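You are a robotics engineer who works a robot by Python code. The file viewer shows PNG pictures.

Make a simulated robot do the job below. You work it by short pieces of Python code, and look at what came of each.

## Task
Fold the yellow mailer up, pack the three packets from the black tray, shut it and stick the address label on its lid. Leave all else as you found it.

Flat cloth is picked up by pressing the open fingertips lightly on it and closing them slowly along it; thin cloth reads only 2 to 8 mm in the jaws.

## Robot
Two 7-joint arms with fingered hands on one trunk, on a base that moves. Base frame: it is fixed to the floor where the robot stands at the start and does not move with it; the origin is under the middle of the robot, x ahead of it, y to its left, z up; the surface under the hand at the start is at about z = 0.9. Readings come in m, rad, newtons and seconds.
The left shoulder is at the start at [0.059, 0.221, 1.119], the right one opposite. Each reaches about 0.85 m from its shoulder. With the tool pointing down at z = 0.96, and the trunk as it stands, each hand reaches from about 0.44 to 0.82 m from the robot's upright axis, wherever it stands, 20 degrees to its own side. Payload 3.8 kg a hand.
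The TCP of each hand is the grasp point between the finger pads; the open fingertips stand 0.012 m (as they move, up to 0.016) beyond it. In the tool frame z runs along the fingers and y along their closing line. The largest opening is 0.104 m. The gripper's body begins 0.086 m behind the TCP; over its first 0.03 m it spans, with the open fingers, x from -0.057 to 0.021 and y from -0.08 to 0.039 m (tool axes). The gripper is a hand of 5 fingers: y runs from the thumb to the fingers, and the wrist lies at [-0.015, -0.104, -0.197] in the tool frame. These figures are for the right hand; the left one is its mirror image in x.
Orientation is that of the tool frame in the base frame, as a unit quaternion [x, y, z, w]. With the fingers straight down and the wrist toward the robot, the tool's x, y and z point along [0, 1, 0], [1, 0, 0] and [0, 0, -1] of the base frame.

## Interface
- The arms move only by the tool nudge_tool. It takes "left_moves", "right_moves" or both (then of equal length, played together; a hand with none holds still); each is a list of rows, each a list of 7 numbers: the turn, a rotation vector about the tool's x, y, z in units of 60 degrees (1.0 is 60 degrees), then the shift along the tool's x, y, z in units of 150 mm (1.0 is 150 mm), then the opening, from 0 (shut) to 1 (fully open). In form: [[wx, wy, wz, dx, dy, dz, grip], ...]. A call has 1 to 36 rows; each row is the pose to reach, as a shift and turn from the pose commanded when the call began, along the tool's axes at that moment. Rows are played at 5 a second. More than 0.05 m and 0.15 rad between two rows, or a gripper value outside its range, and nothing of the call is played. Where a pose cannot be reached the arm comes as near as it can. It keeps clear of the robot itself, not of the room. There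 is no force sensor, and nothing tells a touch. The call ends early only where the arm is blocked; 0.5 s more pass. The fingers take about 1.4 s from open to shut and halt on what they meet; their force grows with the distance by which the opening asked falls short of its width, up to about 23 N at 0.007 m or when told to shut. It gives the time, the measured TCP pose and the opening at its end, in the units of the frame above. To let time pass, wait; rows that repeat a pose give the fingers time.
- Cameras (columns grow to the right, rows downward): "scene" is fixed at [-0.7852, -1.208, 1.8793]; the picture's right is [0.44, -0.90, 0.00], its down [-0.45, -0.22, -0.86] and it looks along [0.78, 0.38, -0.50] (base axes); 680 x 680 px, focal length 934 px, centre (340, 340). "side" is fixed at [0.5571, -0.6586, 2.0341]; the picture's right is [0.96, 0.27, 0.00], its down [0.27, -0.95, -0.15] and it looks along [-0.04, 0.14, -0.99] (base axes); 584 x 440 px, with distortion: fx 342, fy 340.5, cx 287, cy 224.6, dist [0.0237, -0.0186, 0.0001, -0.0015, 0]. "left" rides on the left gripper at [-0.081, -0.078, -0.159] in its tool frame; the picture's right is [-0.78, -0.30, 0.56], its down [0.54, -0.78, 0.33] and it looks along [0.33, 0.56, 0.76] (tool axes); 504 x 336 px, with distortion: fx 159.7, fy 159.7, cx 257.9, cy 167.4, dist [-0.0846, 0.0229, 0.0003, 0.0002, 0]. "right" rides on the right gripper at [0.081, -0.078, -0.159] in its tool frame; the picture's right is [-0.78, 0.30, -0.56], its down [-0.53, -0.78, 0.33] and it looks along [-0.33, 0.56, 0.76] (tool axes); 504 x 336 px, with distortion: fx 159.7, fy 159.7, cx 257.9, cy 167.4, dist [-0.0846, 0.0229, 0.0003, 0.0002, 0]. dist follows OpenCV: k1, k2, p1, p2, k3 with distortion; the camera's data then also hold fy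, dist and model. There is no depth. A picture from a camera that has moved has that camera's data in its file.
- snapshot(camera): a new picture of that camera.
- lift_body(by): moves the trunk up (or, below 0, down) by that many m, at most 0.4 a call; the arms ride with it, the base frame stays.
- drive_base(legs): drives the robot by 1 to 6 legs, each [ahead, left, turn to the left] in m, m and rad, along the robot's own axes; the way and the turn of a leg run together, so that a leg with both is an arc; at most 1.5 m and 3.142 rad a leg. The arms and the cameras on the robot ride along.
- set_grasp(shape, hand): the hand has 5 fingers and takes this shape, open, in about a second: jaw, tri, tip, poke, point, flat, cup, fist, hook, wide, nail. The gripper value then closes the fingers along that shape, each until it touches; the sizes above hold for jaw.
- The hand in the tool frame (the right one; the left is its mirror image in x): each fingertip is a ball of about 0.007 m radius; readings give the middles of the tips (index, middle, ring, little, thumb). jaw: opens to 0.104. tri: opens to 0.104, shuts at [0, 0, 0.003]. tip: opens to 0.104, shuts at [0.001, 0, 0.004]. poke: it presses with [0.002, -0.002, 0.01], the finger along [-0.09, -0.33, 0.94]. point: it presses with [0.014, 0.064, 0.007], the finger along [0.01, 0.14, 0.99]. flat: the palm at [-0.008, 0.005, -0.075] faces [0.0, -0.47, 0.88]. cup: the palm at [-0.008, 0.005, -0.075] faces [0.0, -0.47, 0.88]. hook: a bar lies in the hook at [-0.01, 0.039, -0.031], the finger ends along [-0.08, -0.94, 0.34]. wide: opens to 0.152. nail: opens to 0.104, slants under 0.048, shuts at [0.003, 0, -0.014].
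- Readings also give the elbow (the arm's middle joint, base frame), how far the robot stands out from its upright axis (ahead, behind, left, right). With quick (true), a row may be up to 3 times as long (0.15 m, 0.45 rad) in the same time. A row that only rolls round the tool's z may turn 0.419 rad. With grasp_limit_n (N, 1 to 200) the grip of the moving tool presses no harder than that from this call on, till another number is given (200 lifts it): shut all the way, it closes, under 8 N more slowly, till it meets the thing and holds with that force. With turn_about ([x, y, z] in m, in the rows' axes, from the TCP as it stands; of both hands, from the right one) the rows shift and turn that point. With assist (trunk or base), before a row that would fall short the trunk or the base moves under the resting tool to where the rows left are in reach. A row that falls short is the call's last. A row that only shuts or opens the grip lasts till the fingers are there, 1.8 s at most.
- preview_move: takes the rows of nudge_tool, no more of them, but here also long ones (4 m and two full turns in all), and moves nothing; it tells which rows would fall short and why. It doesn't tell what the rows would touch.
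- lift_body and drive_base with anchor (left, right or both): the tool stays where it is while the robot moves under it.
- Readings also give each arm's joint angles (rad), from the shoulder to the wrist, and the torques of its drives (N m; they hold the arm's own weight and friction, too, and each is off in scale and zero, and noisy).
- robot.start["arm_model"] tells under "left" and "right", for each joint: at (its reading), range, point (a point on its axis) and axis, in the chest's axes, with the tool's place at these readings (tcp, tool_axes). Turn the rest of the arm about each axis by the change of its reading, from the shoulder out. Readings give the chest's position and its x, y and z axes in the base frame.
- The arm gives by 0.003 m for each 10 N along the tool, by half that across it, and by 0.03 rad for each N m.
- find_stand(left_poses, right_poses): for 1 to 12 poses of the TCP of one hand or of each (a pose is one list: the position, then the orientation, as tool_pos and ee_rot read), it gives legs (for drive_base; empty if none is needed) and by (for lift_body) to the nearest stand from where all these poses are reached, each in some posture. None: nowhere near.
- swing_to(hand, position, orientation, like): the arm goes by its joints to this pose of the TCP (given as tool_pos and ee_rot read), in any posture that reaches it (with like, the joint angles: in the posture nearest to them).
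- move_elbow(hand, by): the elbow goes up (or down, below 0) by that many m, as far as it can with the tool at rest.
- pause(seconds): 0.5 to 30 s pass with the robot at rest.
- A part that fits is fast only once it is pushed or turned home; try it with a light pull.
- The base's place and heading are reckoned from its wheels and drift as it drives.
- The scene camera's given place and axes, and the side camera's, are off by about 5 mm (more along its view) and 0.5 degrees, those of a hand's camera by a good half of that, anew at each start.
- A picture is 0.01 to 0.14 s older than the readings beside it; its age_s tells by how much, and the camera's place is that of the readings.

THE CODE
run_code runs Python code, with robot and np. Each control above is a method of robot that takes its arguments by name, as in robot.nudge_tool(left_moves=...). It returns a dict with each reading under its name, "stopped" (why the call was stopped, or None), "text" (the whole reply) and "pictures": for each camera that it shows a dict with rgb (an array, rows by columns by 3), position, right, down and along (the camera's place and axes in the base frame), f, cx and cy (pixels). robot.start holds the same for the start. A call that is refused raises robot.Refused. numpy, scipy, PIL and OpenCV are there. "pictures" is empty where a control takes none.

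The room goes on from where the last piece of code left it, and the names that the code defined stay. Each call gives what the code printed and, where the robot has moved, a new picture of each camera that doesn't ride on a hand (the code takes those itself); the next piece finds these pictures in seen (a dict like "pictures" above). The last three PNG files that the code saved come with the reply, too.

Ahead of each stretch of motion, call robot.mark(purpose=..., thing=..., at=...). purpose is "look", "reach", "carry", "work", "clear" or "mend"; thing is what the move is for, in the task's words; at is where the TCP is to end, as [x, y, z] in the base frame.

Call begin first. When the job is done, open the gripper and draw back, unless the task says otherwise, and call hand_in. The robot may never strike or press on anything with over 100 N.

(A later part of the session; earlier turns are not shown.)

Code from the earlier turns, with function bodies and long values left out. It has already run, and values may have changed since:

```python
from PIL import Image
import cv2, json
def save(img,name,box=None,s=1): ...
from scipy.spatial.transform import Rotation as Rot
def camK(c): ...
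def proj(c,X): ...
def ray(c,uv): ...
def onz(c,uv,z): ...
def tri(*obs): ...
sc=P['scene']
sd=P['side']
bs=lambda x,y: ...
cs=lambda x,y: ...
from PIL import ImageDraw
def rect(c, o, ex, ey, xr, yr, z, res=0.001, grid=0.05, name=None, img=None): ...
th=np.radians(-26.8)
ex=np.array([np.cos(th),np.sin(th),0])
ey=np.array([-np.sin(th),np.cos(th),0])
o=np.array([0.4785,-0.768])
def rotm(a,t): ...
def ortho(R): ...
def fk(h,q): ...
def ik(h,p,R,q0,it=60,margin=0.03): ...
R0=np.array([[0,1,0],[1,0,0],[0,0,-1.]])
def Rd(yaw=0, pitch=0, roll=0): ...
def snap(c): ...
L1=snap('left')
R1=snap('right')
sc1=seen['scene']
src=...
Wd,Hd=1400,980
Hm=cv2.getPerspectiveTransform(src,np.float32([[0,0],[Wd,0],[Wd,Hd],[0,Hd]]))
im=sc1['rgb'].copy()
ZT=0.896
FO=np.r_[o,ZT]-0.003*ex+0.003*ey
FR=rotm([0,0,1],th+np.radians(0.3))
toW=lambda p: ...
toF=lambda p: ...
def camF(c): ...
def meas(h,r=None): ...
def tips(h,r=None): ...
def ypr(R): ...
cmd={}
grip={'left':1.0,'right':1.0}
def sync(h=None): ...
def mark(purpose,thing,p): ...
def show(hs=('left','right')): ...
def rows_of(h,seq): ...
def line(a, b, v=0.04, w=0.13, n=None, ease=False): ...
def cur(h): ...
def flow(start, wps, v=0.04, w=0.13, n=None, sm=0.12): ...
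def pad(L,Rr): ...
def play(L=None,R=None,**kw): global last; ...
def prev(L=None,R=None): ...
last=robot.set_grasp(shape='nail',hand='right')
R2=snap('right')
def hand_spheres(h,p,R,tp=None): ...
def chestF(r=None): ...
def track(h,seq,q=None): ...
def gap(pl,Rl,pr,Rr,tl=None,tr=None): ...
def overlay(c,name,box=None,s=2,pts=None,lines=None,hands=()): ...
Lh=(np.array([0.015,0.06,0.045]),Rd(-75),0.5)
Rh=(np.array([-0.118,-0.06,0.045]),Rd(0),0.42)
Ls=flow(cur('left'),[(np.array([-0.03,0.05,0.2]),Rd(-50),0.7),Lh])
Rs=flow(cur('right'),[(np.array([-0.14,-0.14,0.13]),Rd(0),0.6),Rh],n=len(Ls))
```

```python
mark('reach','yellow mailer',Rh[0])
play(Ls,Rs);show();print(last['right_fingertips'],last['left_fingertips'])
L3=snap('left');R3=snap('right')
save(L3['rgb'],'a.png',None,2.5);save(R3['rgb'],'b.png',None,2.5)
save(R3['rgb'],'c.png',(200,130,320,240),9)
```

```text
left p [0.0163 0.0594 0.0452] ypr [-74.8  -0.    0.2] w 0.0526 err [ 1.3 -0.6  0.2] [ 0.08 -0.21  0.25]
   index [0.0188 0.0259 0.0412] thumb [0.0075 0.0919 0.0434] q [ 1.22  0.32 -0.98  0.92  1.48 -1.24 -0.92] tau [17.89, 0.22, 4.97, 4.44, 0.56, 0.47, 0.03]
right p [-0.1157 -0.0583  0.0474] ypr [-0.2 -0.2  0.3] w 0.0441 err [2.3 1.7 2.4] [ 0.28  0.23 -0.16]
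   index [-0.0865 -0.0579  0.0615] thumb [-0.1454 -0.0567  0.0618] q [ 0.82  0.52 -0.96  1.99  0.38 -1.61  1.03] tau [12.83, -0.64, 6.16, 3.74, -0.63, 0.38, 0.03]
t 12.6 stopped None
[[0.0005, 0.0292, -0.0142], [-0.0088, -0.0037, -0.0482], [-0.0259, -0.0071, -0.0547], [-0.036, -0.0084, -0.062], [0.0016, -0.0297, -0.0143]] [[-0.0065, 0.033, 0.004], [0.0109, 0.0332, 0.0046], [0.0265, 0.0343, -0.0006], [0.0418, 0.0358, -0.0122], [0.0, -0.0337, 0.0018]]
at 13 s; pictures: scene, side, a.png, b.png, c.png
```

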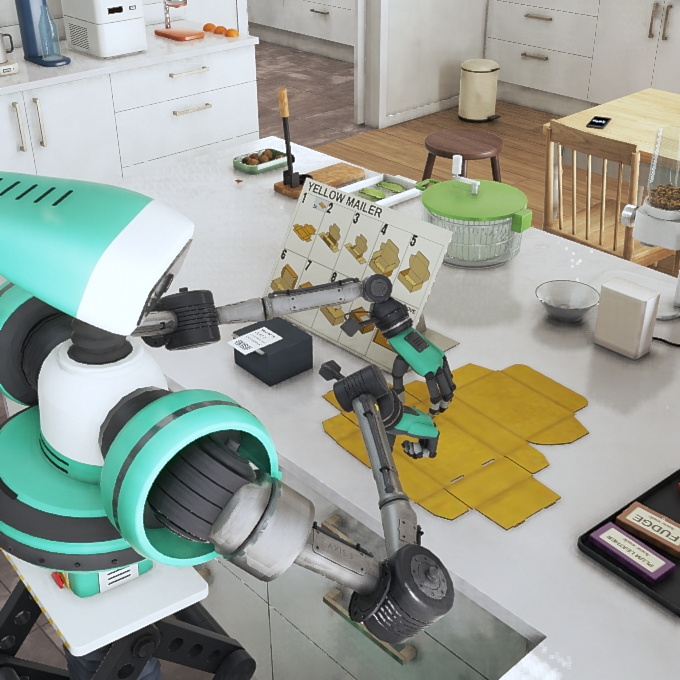

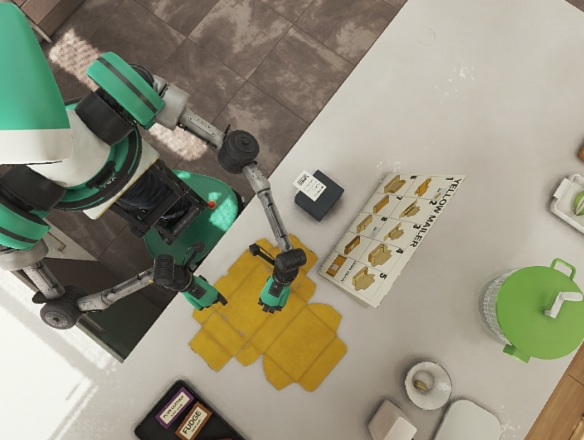

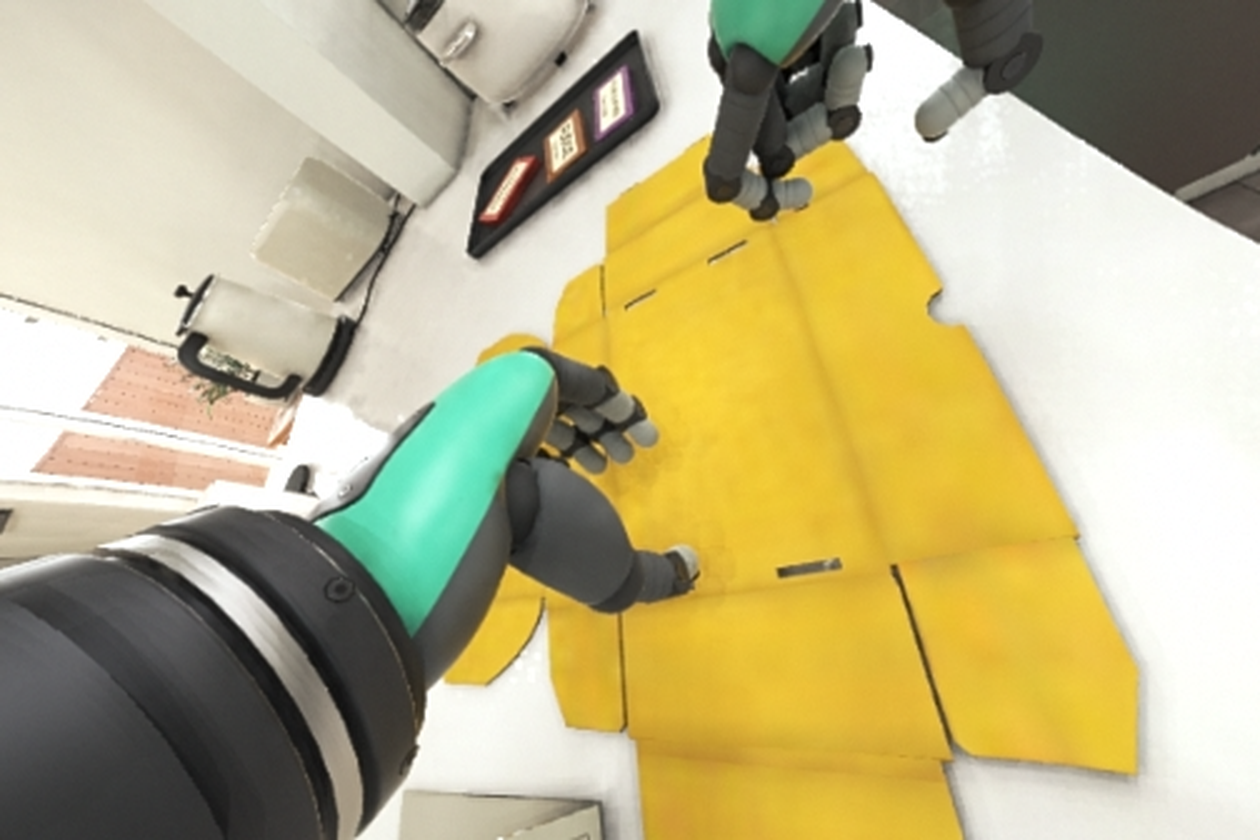

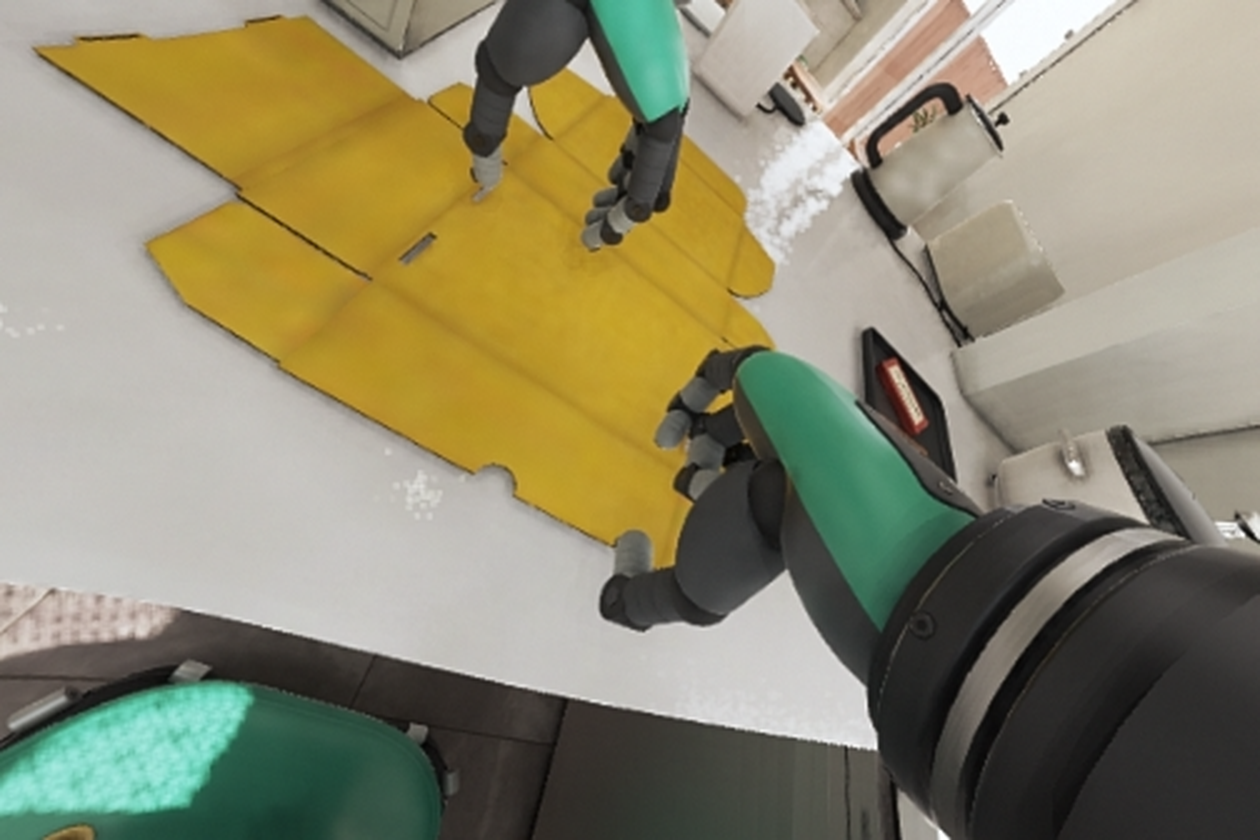

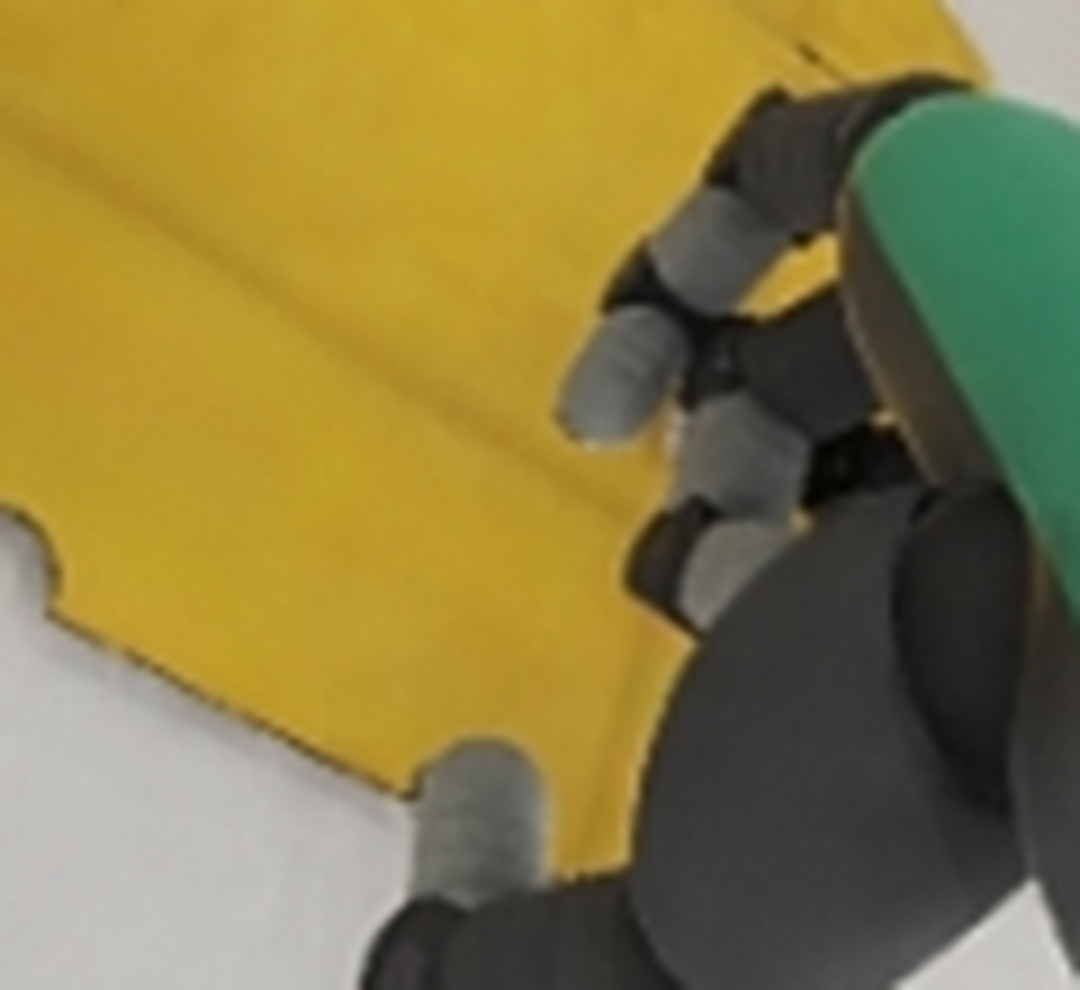

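```python
overlay(L3,'a.png',(270,0,430,100),8,pts=list(tips('right')))
def rectF(c,xr,yr,z=0.0015,res=0.0004,grid=0.02,name=None):
    return rect(camF(c),(0,0),(1,0,0),(0,1,0),xr,yr,z,res,grid,name)
rectF(L3,(-0.16,0.16),(-0.26,0.26),name='b.png');rectF(R3,(-0.16,0.16),(-0.26,0.26),name='c.png')
```

```text
at 13 s; pictures: a.png, b.png, c.png
```

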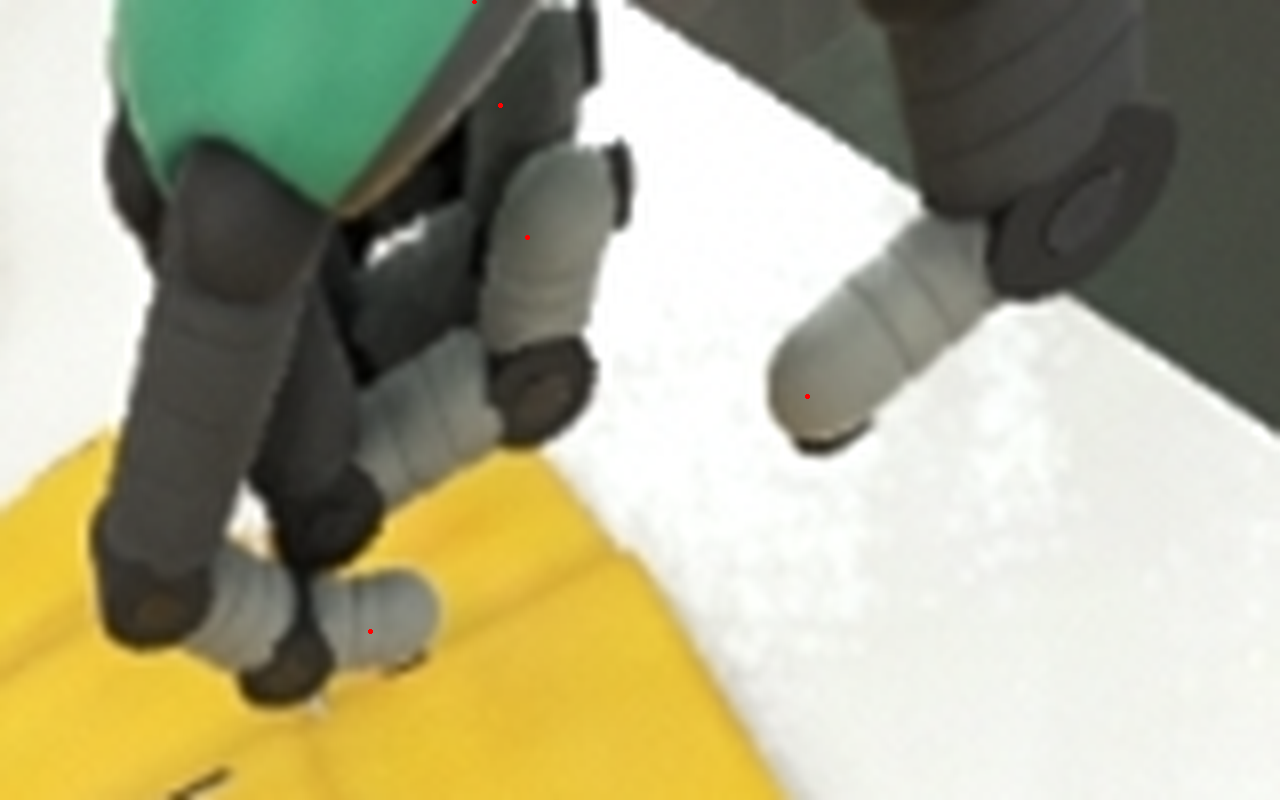

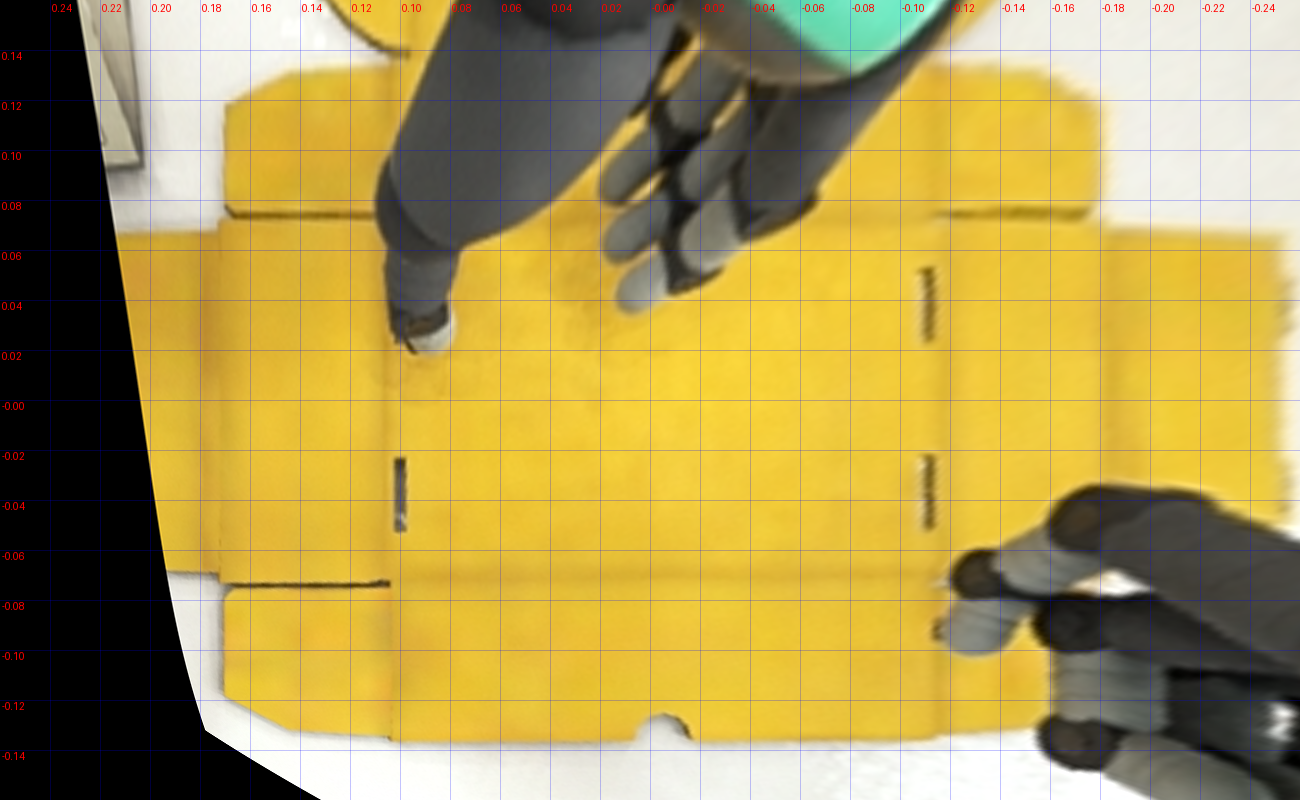

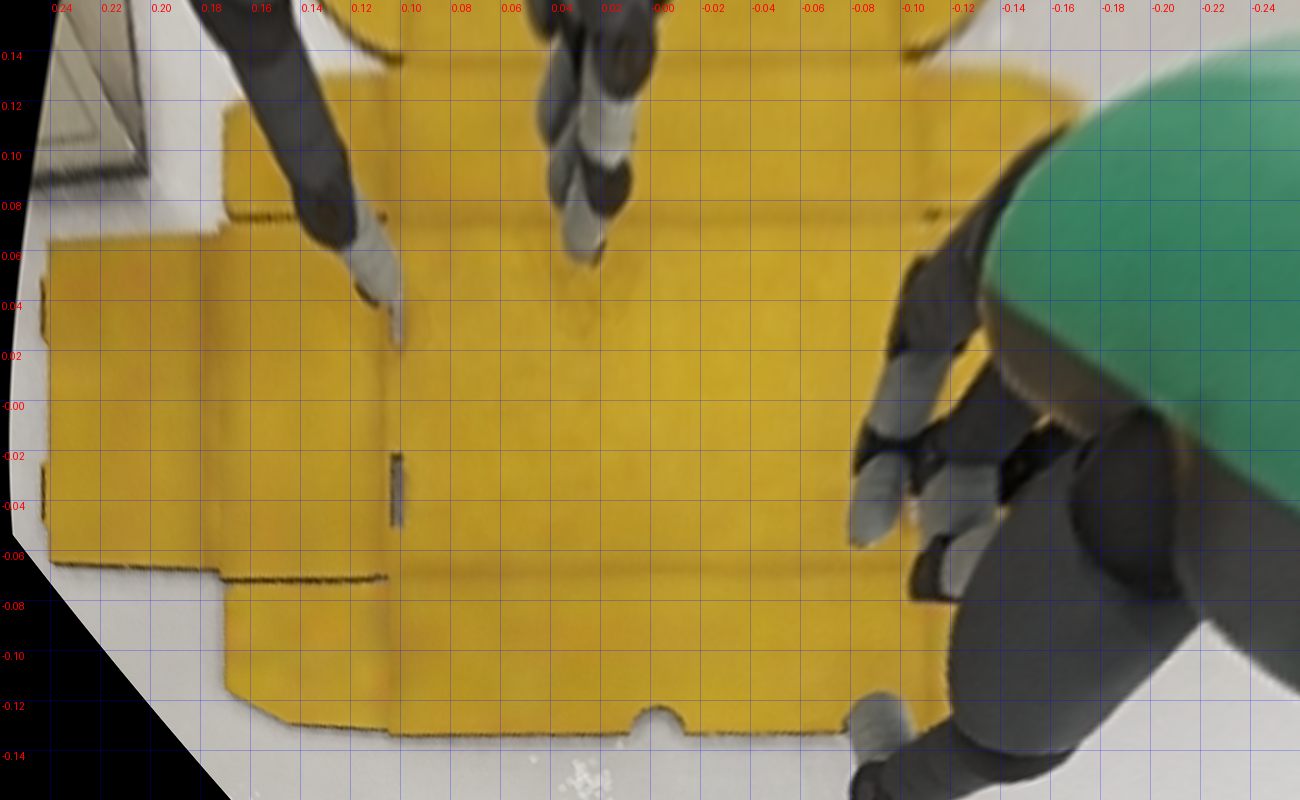

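```python
from scipy.optimize import least_squares
obs=[]
def addrect(c,key,pk,frame,x1,y1,res,z,sig):
    for n,(col,row) in pk.items():
        x=x1-row*res;y=y1-col*res
        W=toW([x,y,z]) if frame=='F' else np.r_[o,z]+x*ex+y*ey
        obs.append((c,key,n,proj(c,W),sig))
addrect(L3,'left',dict(A=(224,697),B=(390,740),C=(663,714),D=(390,583),F=(400,494),H=(928,492),I=(928,304),N=(225,105),L=(1284,237),O=(935,214)),'F',.16,.26,.0004,.0015,.5)
addrect(R3,'right',dict(A=(226,688),B=(388,735),C=(657,707),D=(387,577),F=(397,490),J=(50,563),K=(49,240),N=(224,110),O=(925,215)),'F',.16,.26,.0004,.0015,.5)
addrect(sd,'side',dict(A=(252,958),B=(380,995),C=(597,973),F=(388,803),G=(387,655),H=(801,800),I=(800,652),J=(111,859),K=(108,605),L=(1077,594),M=(1077,853),N=(249,505)),'o',.36,.3,.0005,.897,.4)
addrect(sc,'scene',dict(A=(280,946),B=(408,982),C=(617,958),F=(412,790),G=(412,644),H=(817,785),I=(816,638),J=(146,849),K=(141,596),L=(1089,584),M=(1091,836),N=(277,493),D=(404,860),O=(824,570)),'o',.36,.3,.0005,.897,.5)
addrect(L1,'left',dict(C=(428,753),F=(277,627),G=(276,522),H=(574,627),I=(573,522),L=(773,482),M=(773,667),N=(179,412)),'o',.4,.3,.0007,.897,.5)
addrect(R1,'right',dict(C=(425,754),G=(276,527),H=(568,627),I=(567,523),L=(766,484),M=(767,668)),'o',.4,.3,.0007,.897,.5)
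names=sorted({x[2] for x in obs});keys=['left','right','side','scene']
def adj(c,e):
    c=dict(c);Rm=np.array([c['right'],c['down'],c['along']]);c['position']=np.array(c['position'])+e[:3]@Rm
    Rm=Rot.from_rotvec(e[3:]).as_matrix()@ortho(Rm);c['right'],c['down'],c['along']=Rm;return c
pri={'left':[.002]*3+[.004]*3,'right':[.002]*3+[.004]*3,'side':[.007,.007,.01]+[.009]*3,'scene':[.007,.007,.01]+[.009]*3}
x0=np.r_[np.zeros(24),0.004,np.concatenate([toF(onz([x for x in obs if x[2]==n][0][0],[x for x in obs if x[2]==n][0][3],0.9))[:2] for n in names])]
def resid(x):
    r=[x[6*i:6*i+6]/np.array(pri[k]) for i,k in enumerate(keys)]
    for c,k,n,uv,sg in obs:
        i=keys.index(k);j=names.index(n)
        r.append((proj(adj(c,x[6*i:6*i+6]),toW([x[25+2*j],x[26+2*j],x[24]]))-uv)/sg)
    return np.concatenate(r)
sol=least_squares(resid,x0,loss='soft_l1');x=sol.x;cov=np.linalg.inv(sol.jac.T@sol.jac)
print('z',x[24],np.sqrt(cov[24,24]),'rms',np.sqrt(np.mean(sol.fun**2)))
for i,k in enumerate(keys):print(k,x[6*i:6*i+6])
for j,n in enumerate(names):print(n,x[25+2*j:27+2*j])
CE={k:x[6*i:6*i+6].copy() for i,k in enumerate(keys)}
```

```text
z 0.007161368860130255 0.002046431349453566 rms 0.4967407975901665
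left [-0.0002  0.0006  0.0025 -0.0007  0.0004  0.0006]
right [ 0.0008 -0.0017 -0.0007  0.     -0.0011 -0.0026]
side [-0.0015  0.0026  0.007   0.0008  0.001  -0.0019]
scene [-0.0038 -0.0008 -0.0037 -0.0041  0.0035 -0.005 ]
A [-0.1156  0.1675]
B [-0.1328  0.1036]
C [-0.1227 -0.0021]
D [-0.0719  0.1038]
F [-0.0376  0.0999]
G [0.0354 0.0999]
H [-0.0371 -0.1037]
I [ 0.0356 -0.1037]
J [-0.0655  0.2363]
K [0.0612 0.2366]
L [ 0.0619 -0.2412]
M [-0.0649 -0.241 ]
N [0.1116 0.1673]
O [ 0.0703 -0.1074]
at 13 s; pictures: none, as the robot has not moved
```

```python
def cal(c,k):return adj(c,CE[k])
def snap(k):return cal(robot.snapshot(camera=k)['pictures'][k],k)
FO=toW([-0.001,-0.002,0.005]);FR=FR@rotm([0,0,1],np.radians(0.1));sync();print(FO)
L3c=cal(L3,'left');R3c=cal(R3,'right')
p,R=meas('right')
def rect3(c,org,u,v,ur,vr,res,grid,name):
    # picture right=u, up=v on an arbitrary plane (F frame)
    us=np.arange(ur[0],ur[1],res);vs=np.arange(vr[1],vr[0],-res);VV,UU=np.meshgrid(vs,us,indexing='ij')
    W=np.array(org)+UU[...,None]*np.array(u)+VV[...,None]*np.array(v)
    uv=proj(camF(c),W).astype(np.float32);im=Image.fromarray(cv2.remap(c['rgb'],uv[...,0],uv[...,1],cv2.INTER_CUBIC));d=ImageDraw.Draw(im,'RGBA')
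    for x in np.arange(np.ceil(vr[0]/grid)*grid,vr[1],grid):
        r=(vr[1]-x)/res;d.line([(0,r),(im.width,r)],fill=(0,0,255,60));d.text((2,r),'%.3f'%x,fill=(255,0,0,255))
    for y in np.arange(np.ceil(ur[0]/grid)*grid,ur[1],grid):
        q=(y-ur[0])/res;d.line([(q,0),(q,im.height)],fill=(0,0,255,60));d.text((q+2,2),'%.3f'%y,fill=(255,0,0,255))
    if name:im.save(name)
    return im
rect3(L3c,p+R[:,0]*0.001,R[:,1],-R[:,2],(-0.07,0.08),(-0.01,0.07),0.00012,0.01,'a.png')
rect3(R3c,p+R[:,0]*0.001,R[:,1],-R[:,2],(-0.07,0.08),(-0.01,0.07),0.00012,0.01,'b.png')
```

```text
[ 0.4754 -0.7653  0.901 ]
at 13 s; pictures: a.png, b.png
```

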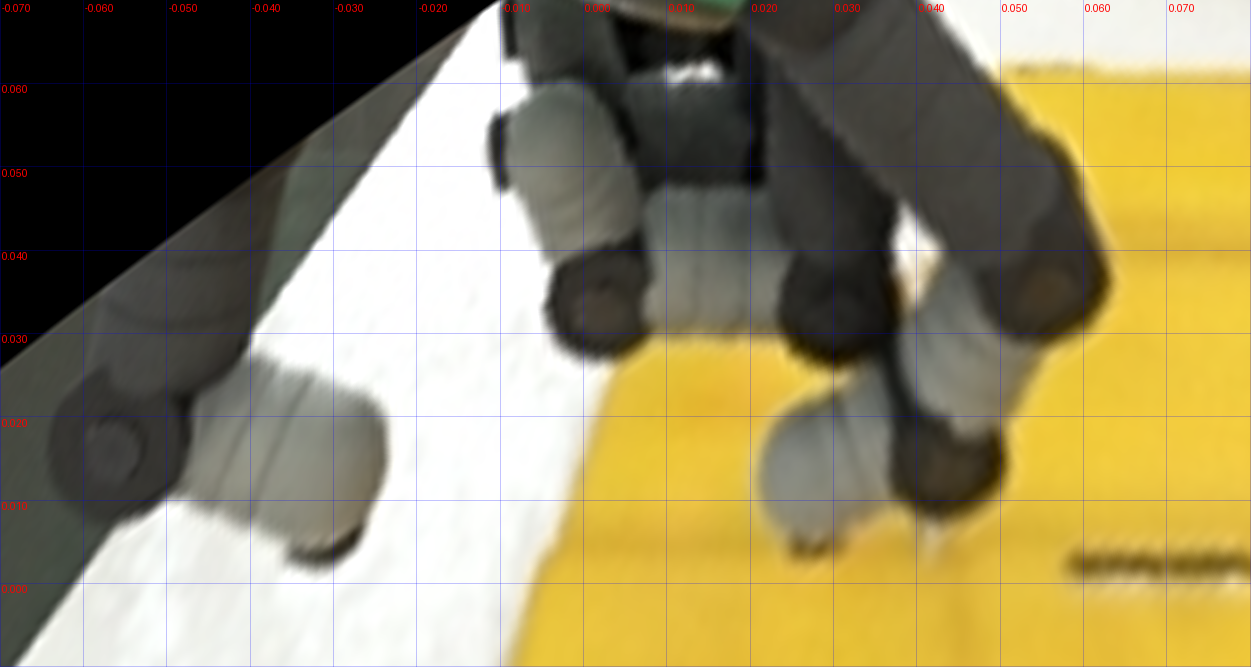

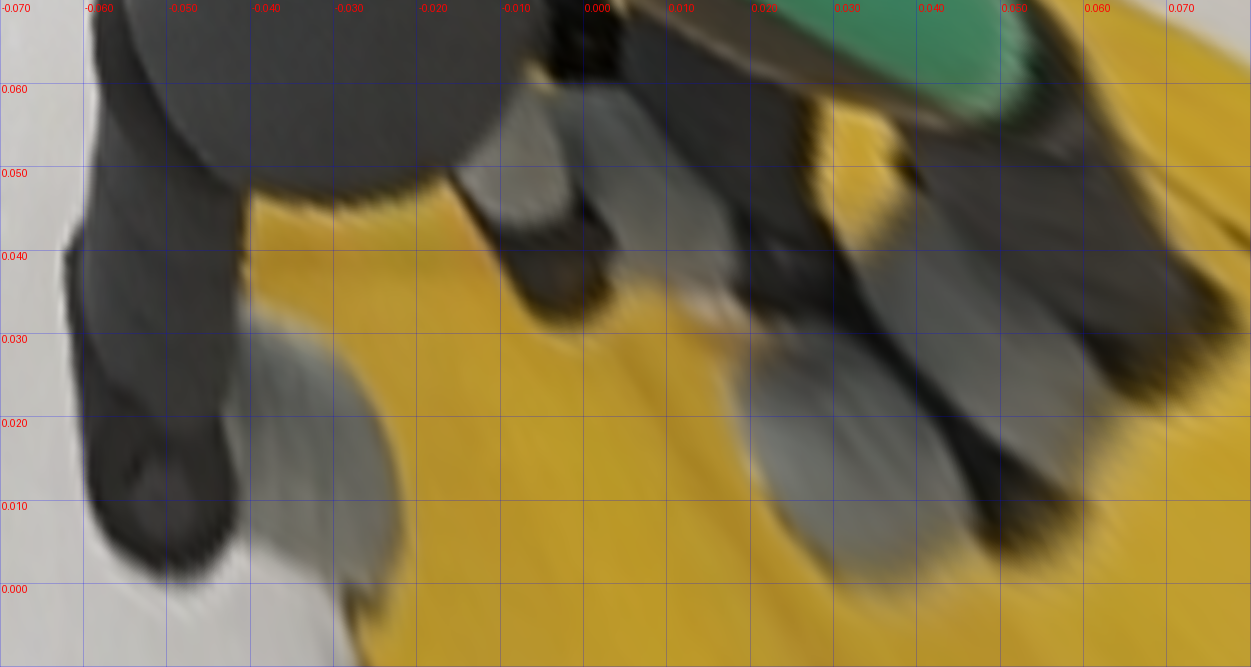

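```python
NT=np.array([0.001,-0.028,-0.004])
def at(pt,R,off,g):return(np.asarray(pt,float)-R@np.asarray(off,float),R,g)
Ls=line(cur('left'),(np.array([0.016,0.052,0.02]),Rd(-75),0.5),n=2);Ls+=line(Ls[-1],(np.array([0.016,0.052,0.0105]),Rd(-75),0.5),n=3)
e=at([-0.138,-0.058,0.004],Rd(0,3),NT,0.42)
Rs=line(cur('right'),(e[0]+[0,0,0.01],e[1],e[2]),n=3);Rs+=line(Rs[-1],e,n=2)
mark('reach','yellow mailer',e[0])
play(Ls,Rs);show();print(last['right_fingertips'],last['left_fingertips'])
L4=snap('left');R4=snap('right')
save(L4['rgb'],'a.png',(230,0,450,250),4.5);save(R4['rgb'],'b.png',(160,100,330,270),6)
```

```text
left p [0.0183 0.0512 0.0143] ypr [-75.4  -0.    0. ] w 0.0528 err [ 2.3 -0.8  3.8] [-0.   -0.   -0.42]
   index [0.0203 0.0176 0.0103] thumb [0.0098 0.0838 0.0125] q [ 1.21  0.28 -1.02  0.86  1.51 -1.19 -0.96] tau [15.0, -0.04, 3.4, 3.14, 0.22, 0.31, -0.04]
right p [-0.1117 -0.0607  0.0005] ypr [-0.1  3.1 -0. ] w 0.044 err [-1.9 -1.7 -1. ] [-0.02 -0.09 -0.1 ]
   index [-0.0834 -0.0602  0.0163] thumb [-0.1422 -0.059   0.0132] q [ 0.76  0.56 -1.03  1.96  0.27 -1.47  1.08] tau [11.82, 0.56, 6.23, 3.81, -0.74, 0.5, 0.02]
t 14.6 stopped None
[[0.0005, 0.0292, -0.0142], [-0.0088, -0.0037, -0.0482], [-0.0259, -0.0071, -0.0547], [-0.036, -0.0084, -0.062], [0.0016, -0.0297, -0.0143]] [[-0.0065, 0.033, 0.004], [0.0109, 0.0332, 0.0046], [0.0265, 0.0343, -0.0006], [0.0418, 0.0358, -0.0122], [0.0, -0.0337, 0.0018]]
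at 15 s; pictures: scene, side, a.png, b.png
```

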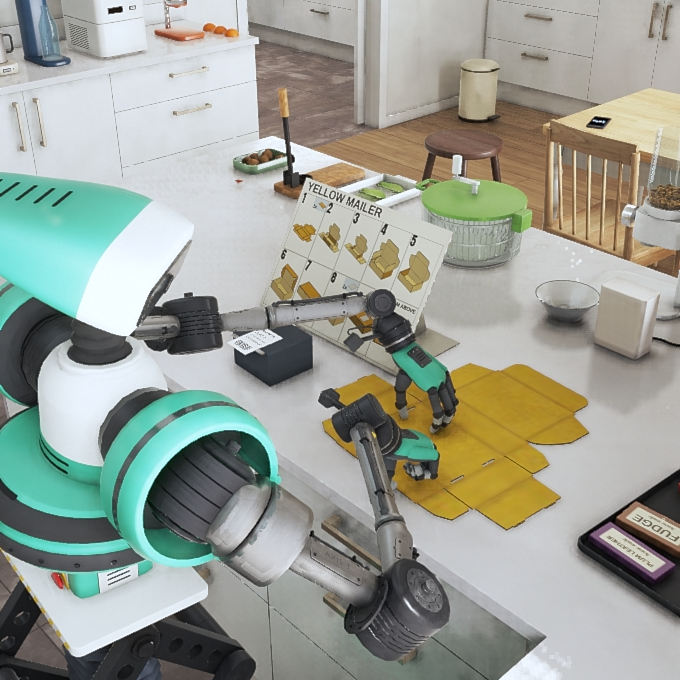

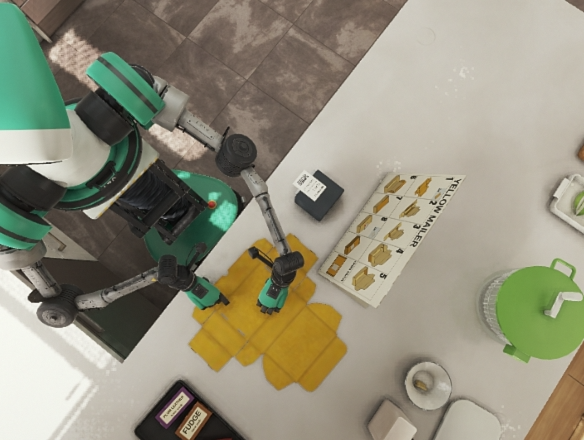

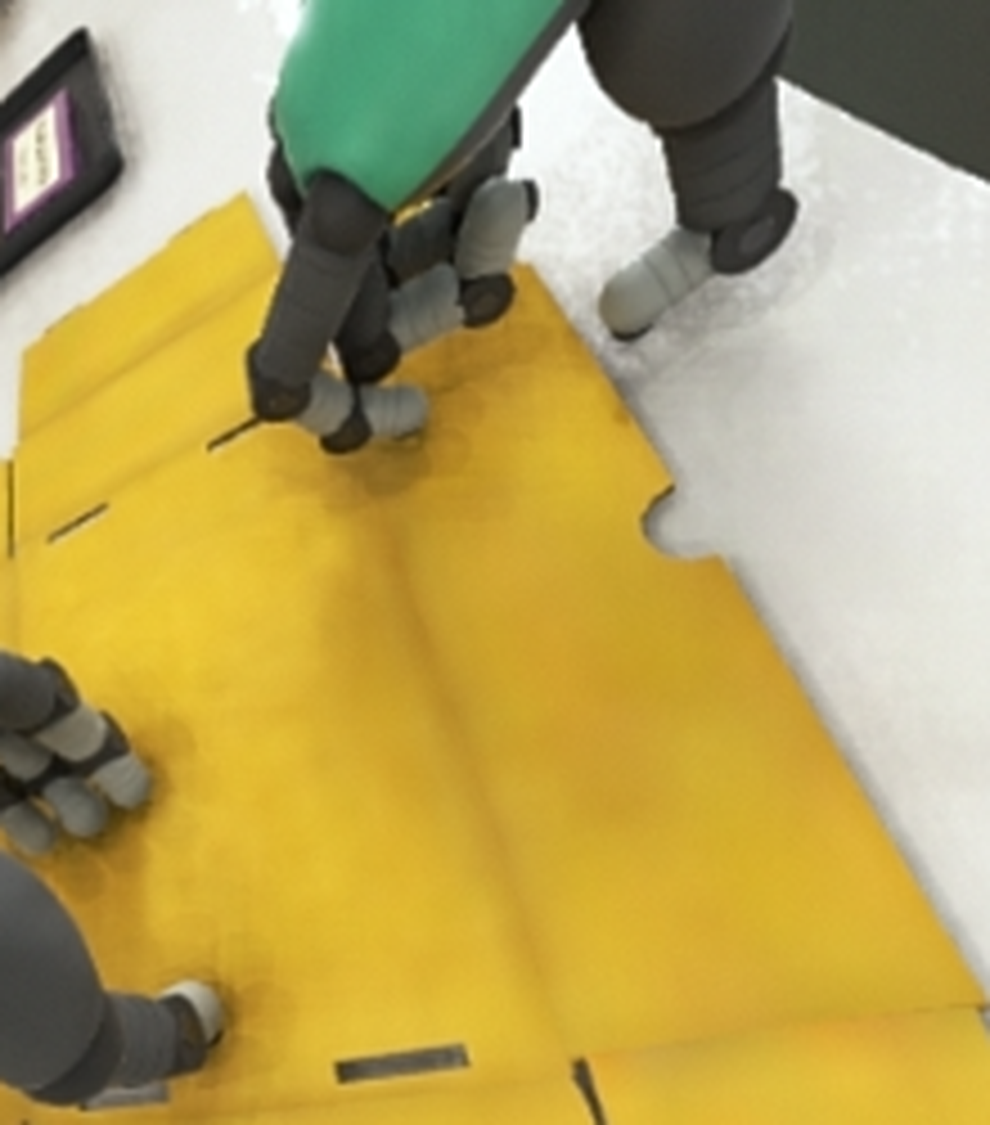

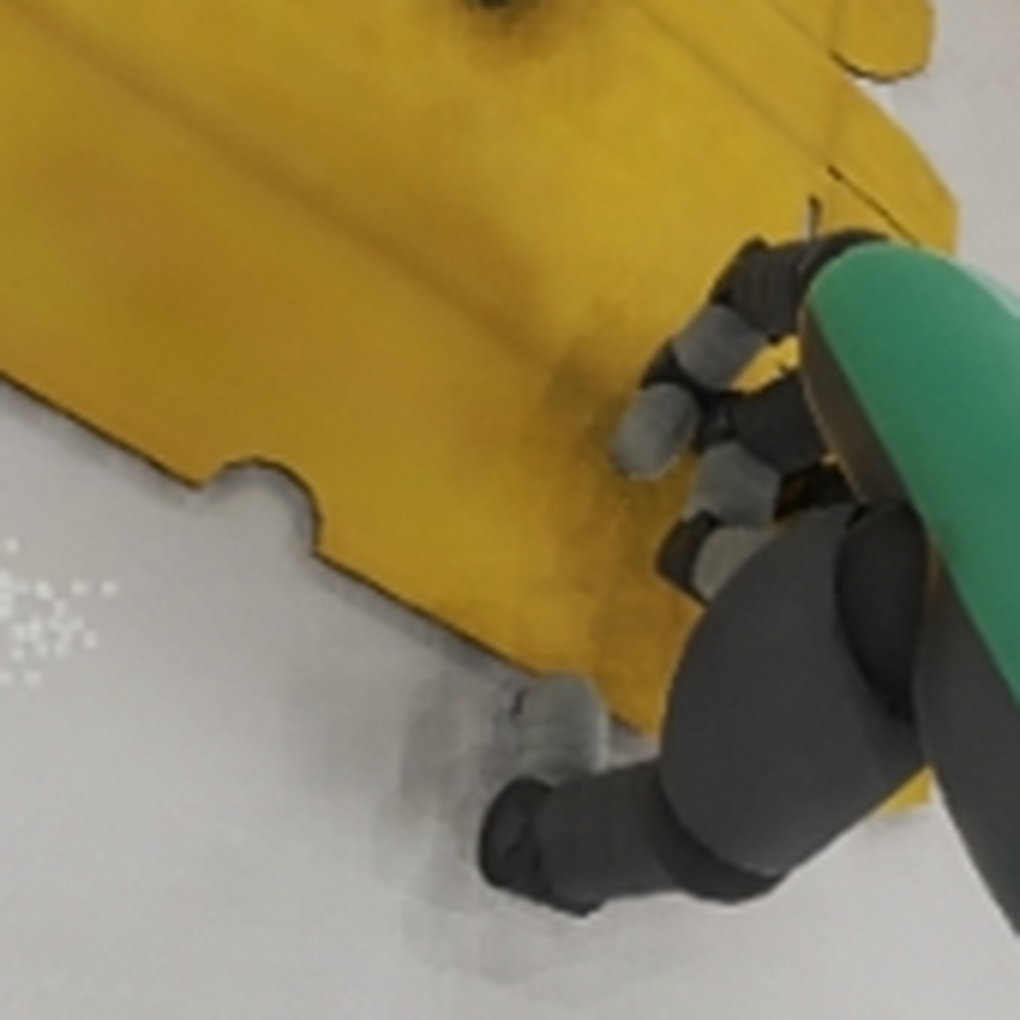

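```python
def rel(h,d=(0,0,0),R=None,g=None,base=None):
    b=base or cur(h);return(b[0]+np.array(d,float),b[1] if R is None else R,b[2] if g is None else g)
a=rel('right',(0.001,0,-0.0035));b=rel('right',(0.012,0,-0.0035))
mark('work','front wall of the yellow mailer',b[0])
play(R=line(cur('right'),a,n=2)+line(a,b,n=4));show();print(last['right_fingertips'])
L5=snap('left');R5=snap('right')
save(L5['rgb'],'a.png',(320,30,420,140),9);save(R5['rgb'],'b.png',(190,160,300,260),9)
```

```text
left p [0.0182 0.0511 0.0145] ypr [-75.2   0.4  -0.1] w 0.0522 err [ 2.2 -0.9  4. ] [-0.36 -0.01 -0.19]
   index [0.0203 0.0175 0.0107] thumb [0.0096 0.0837 0.0125] q [ 1.2   0.28 -1.02  0.86  1.51 -1.19 -0.96] tau [14.66, -0.21, 2.62, 3.31, 0.18, 0.25, -0.08]
right p [-0.0997 -0.0604 -0.0039] ypr [-0.1  3.1 -0. ] w 0.044 err [-1.9 -1.4 -1.9] [-0.02 -0.09 -0.1 ]
   index [-0.0713 -0.06    0.0119] thumb [-0.1301 -0.0588  0.0088] q [ 0.77  0.55 -1.03  1.92  0.28 -1.44  1.06] tau [12.23, 0.37, 6.3, 4.3, -0.8, 0.5, 0.09]
t 16.2 stopped None
[[0.0005, 0.0292, -0.0142], [-0.0088, -0.0037, -0.0482], [-0.0259, -0.0071, -0.0547], [-0.036, -0.0084, -0.062], [0.0016, -0.0297, -0.0143]]
at 16 s; pictures: scene, side, a.png, b.png
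```

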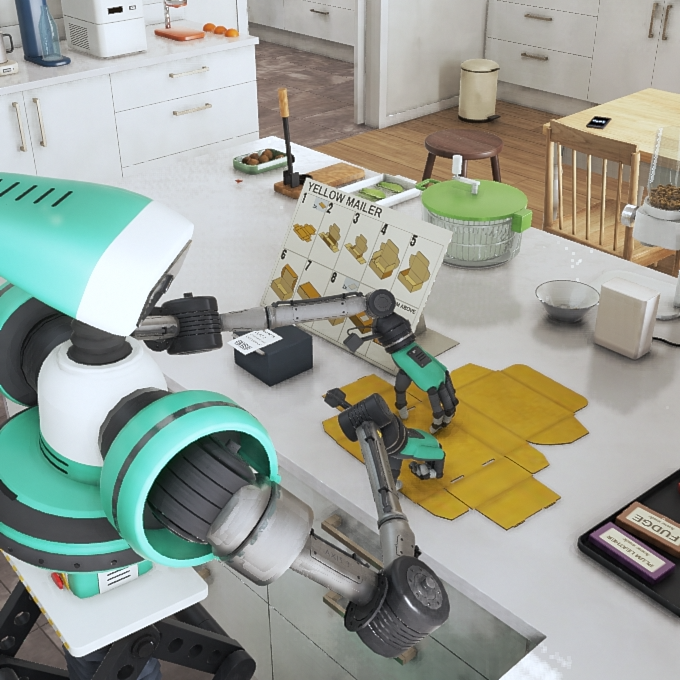

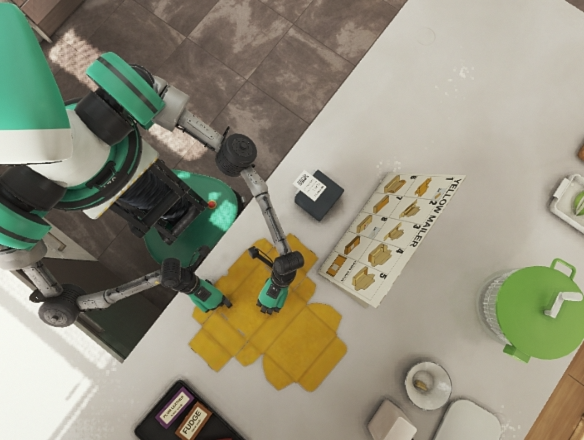

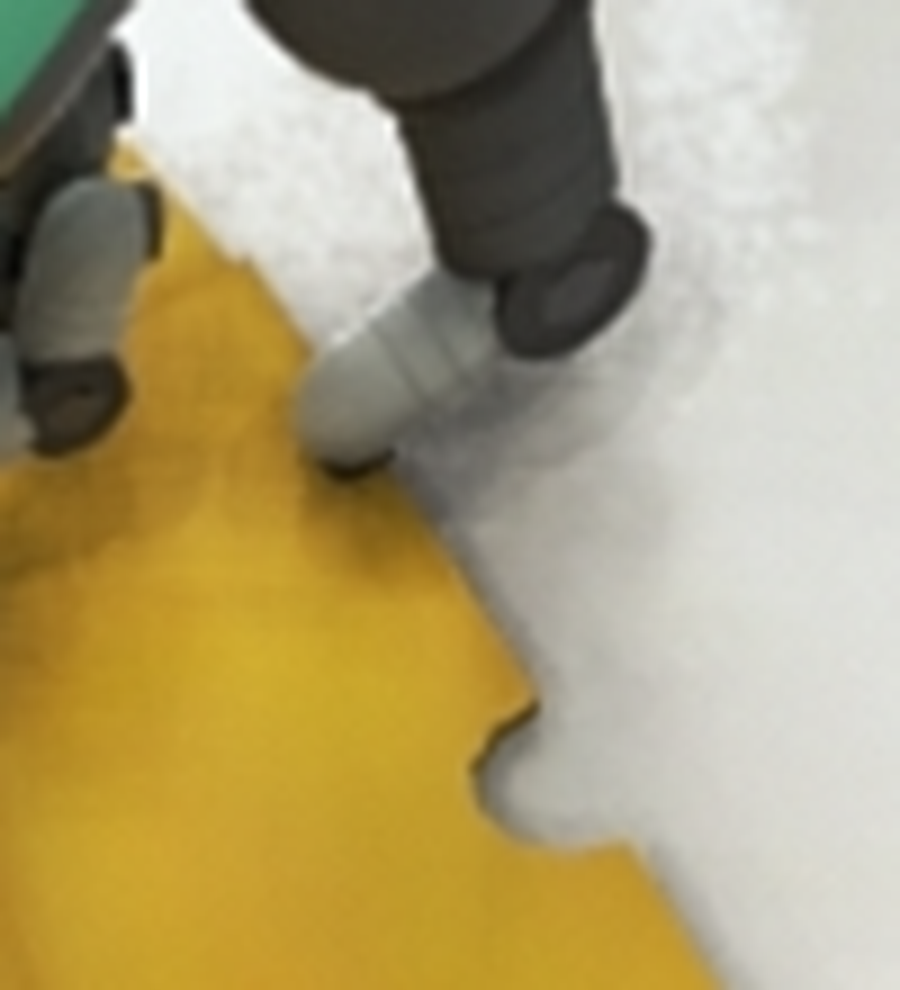

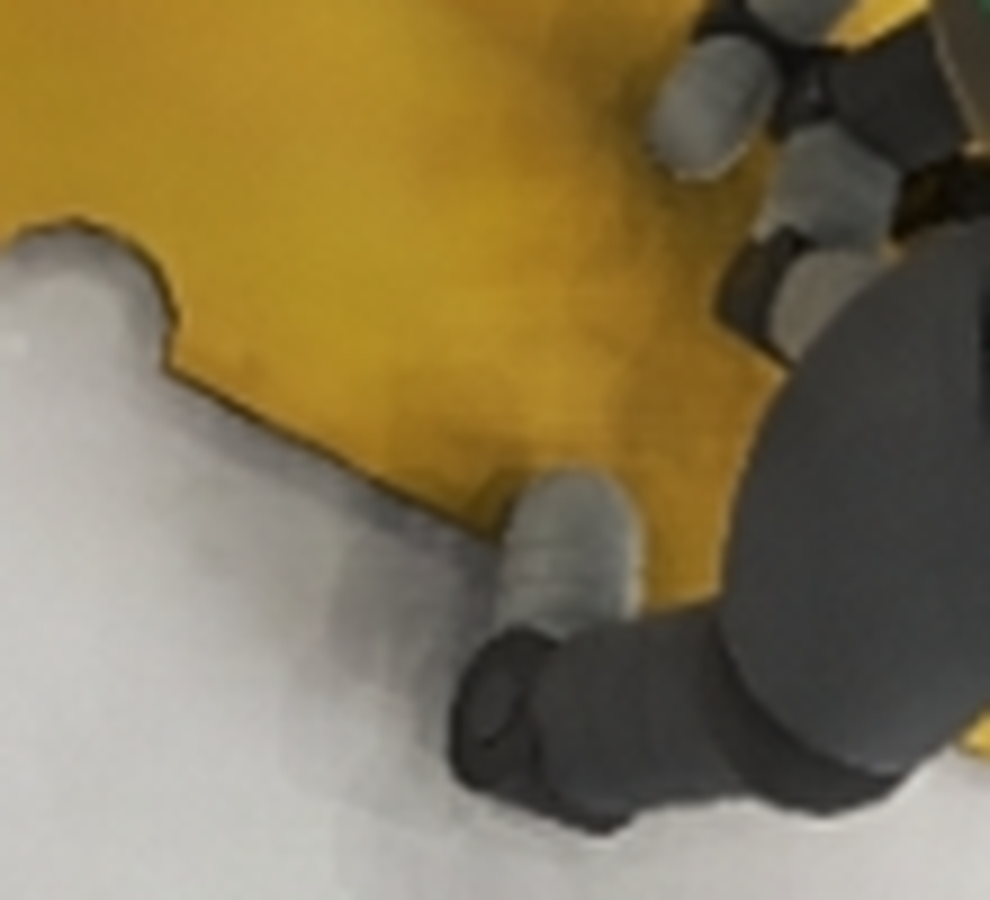

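```python
a=rel('right',(-0.011,0,0));b=rel('right',(-0.011,0,-0.0055))
mark('mend','front wall of the yellow mailer',b[0])
play(R=line(cur('right'),a,n=2)+line(a,b,n=3));show();print(last['right_fingertips'])
L6=snap('left');R6=snap('right')
save(L6['rgb'],'a.png',(320,30,420,140),9);save(R6['rgb'],'b.png',(190,160,300,260),9)
```

```text
left p [0.0182 0.0515 0.0144] ypr [-75.3   0.1  -0.1] w 0.0522 err [ 2.2 -0.5  3.9] [-0.15  0.07 -0.31]
   index [0.0203 0.0179 0.0105] thumb [0.0097 0.0841 0.0125] q [ 1.21  0.28 -1.02  0.86  1.51 -1.19 -0.96] tau [14.78, -0.54, 3.99, 2.43, 0.26, 0.28, -0.1]
right p [-0.1108 -0.0591 -0.0071] ypr [-0.1  3.4  0.2] w 0.0447 err [-1.9 -0.1  0.4] [ 0.21 -0.36 -0.09]
   index [-0.0824 -0.0587  0.0088] thumb [-0.1412 -0.0575  0.0054] q [ 0.75  0.56 -1.03  1.95  0.26 -1.45  1.08] tau [10.54, 0.96, 5.19, 3.12, -0.41, 0.11, -0.02]
t 17.5 stopped None
[[0.0005, 0.0292, -0.0142], [-0.0088, -0.0037, -0.0482], [-0.0259, -0.0071, -0.0547], [-0.036, -0.0084, -0.062], [0.0016, -0.0297, -0.0143]]
at 18 s; pictures: scene, side, a.png, b.png
```

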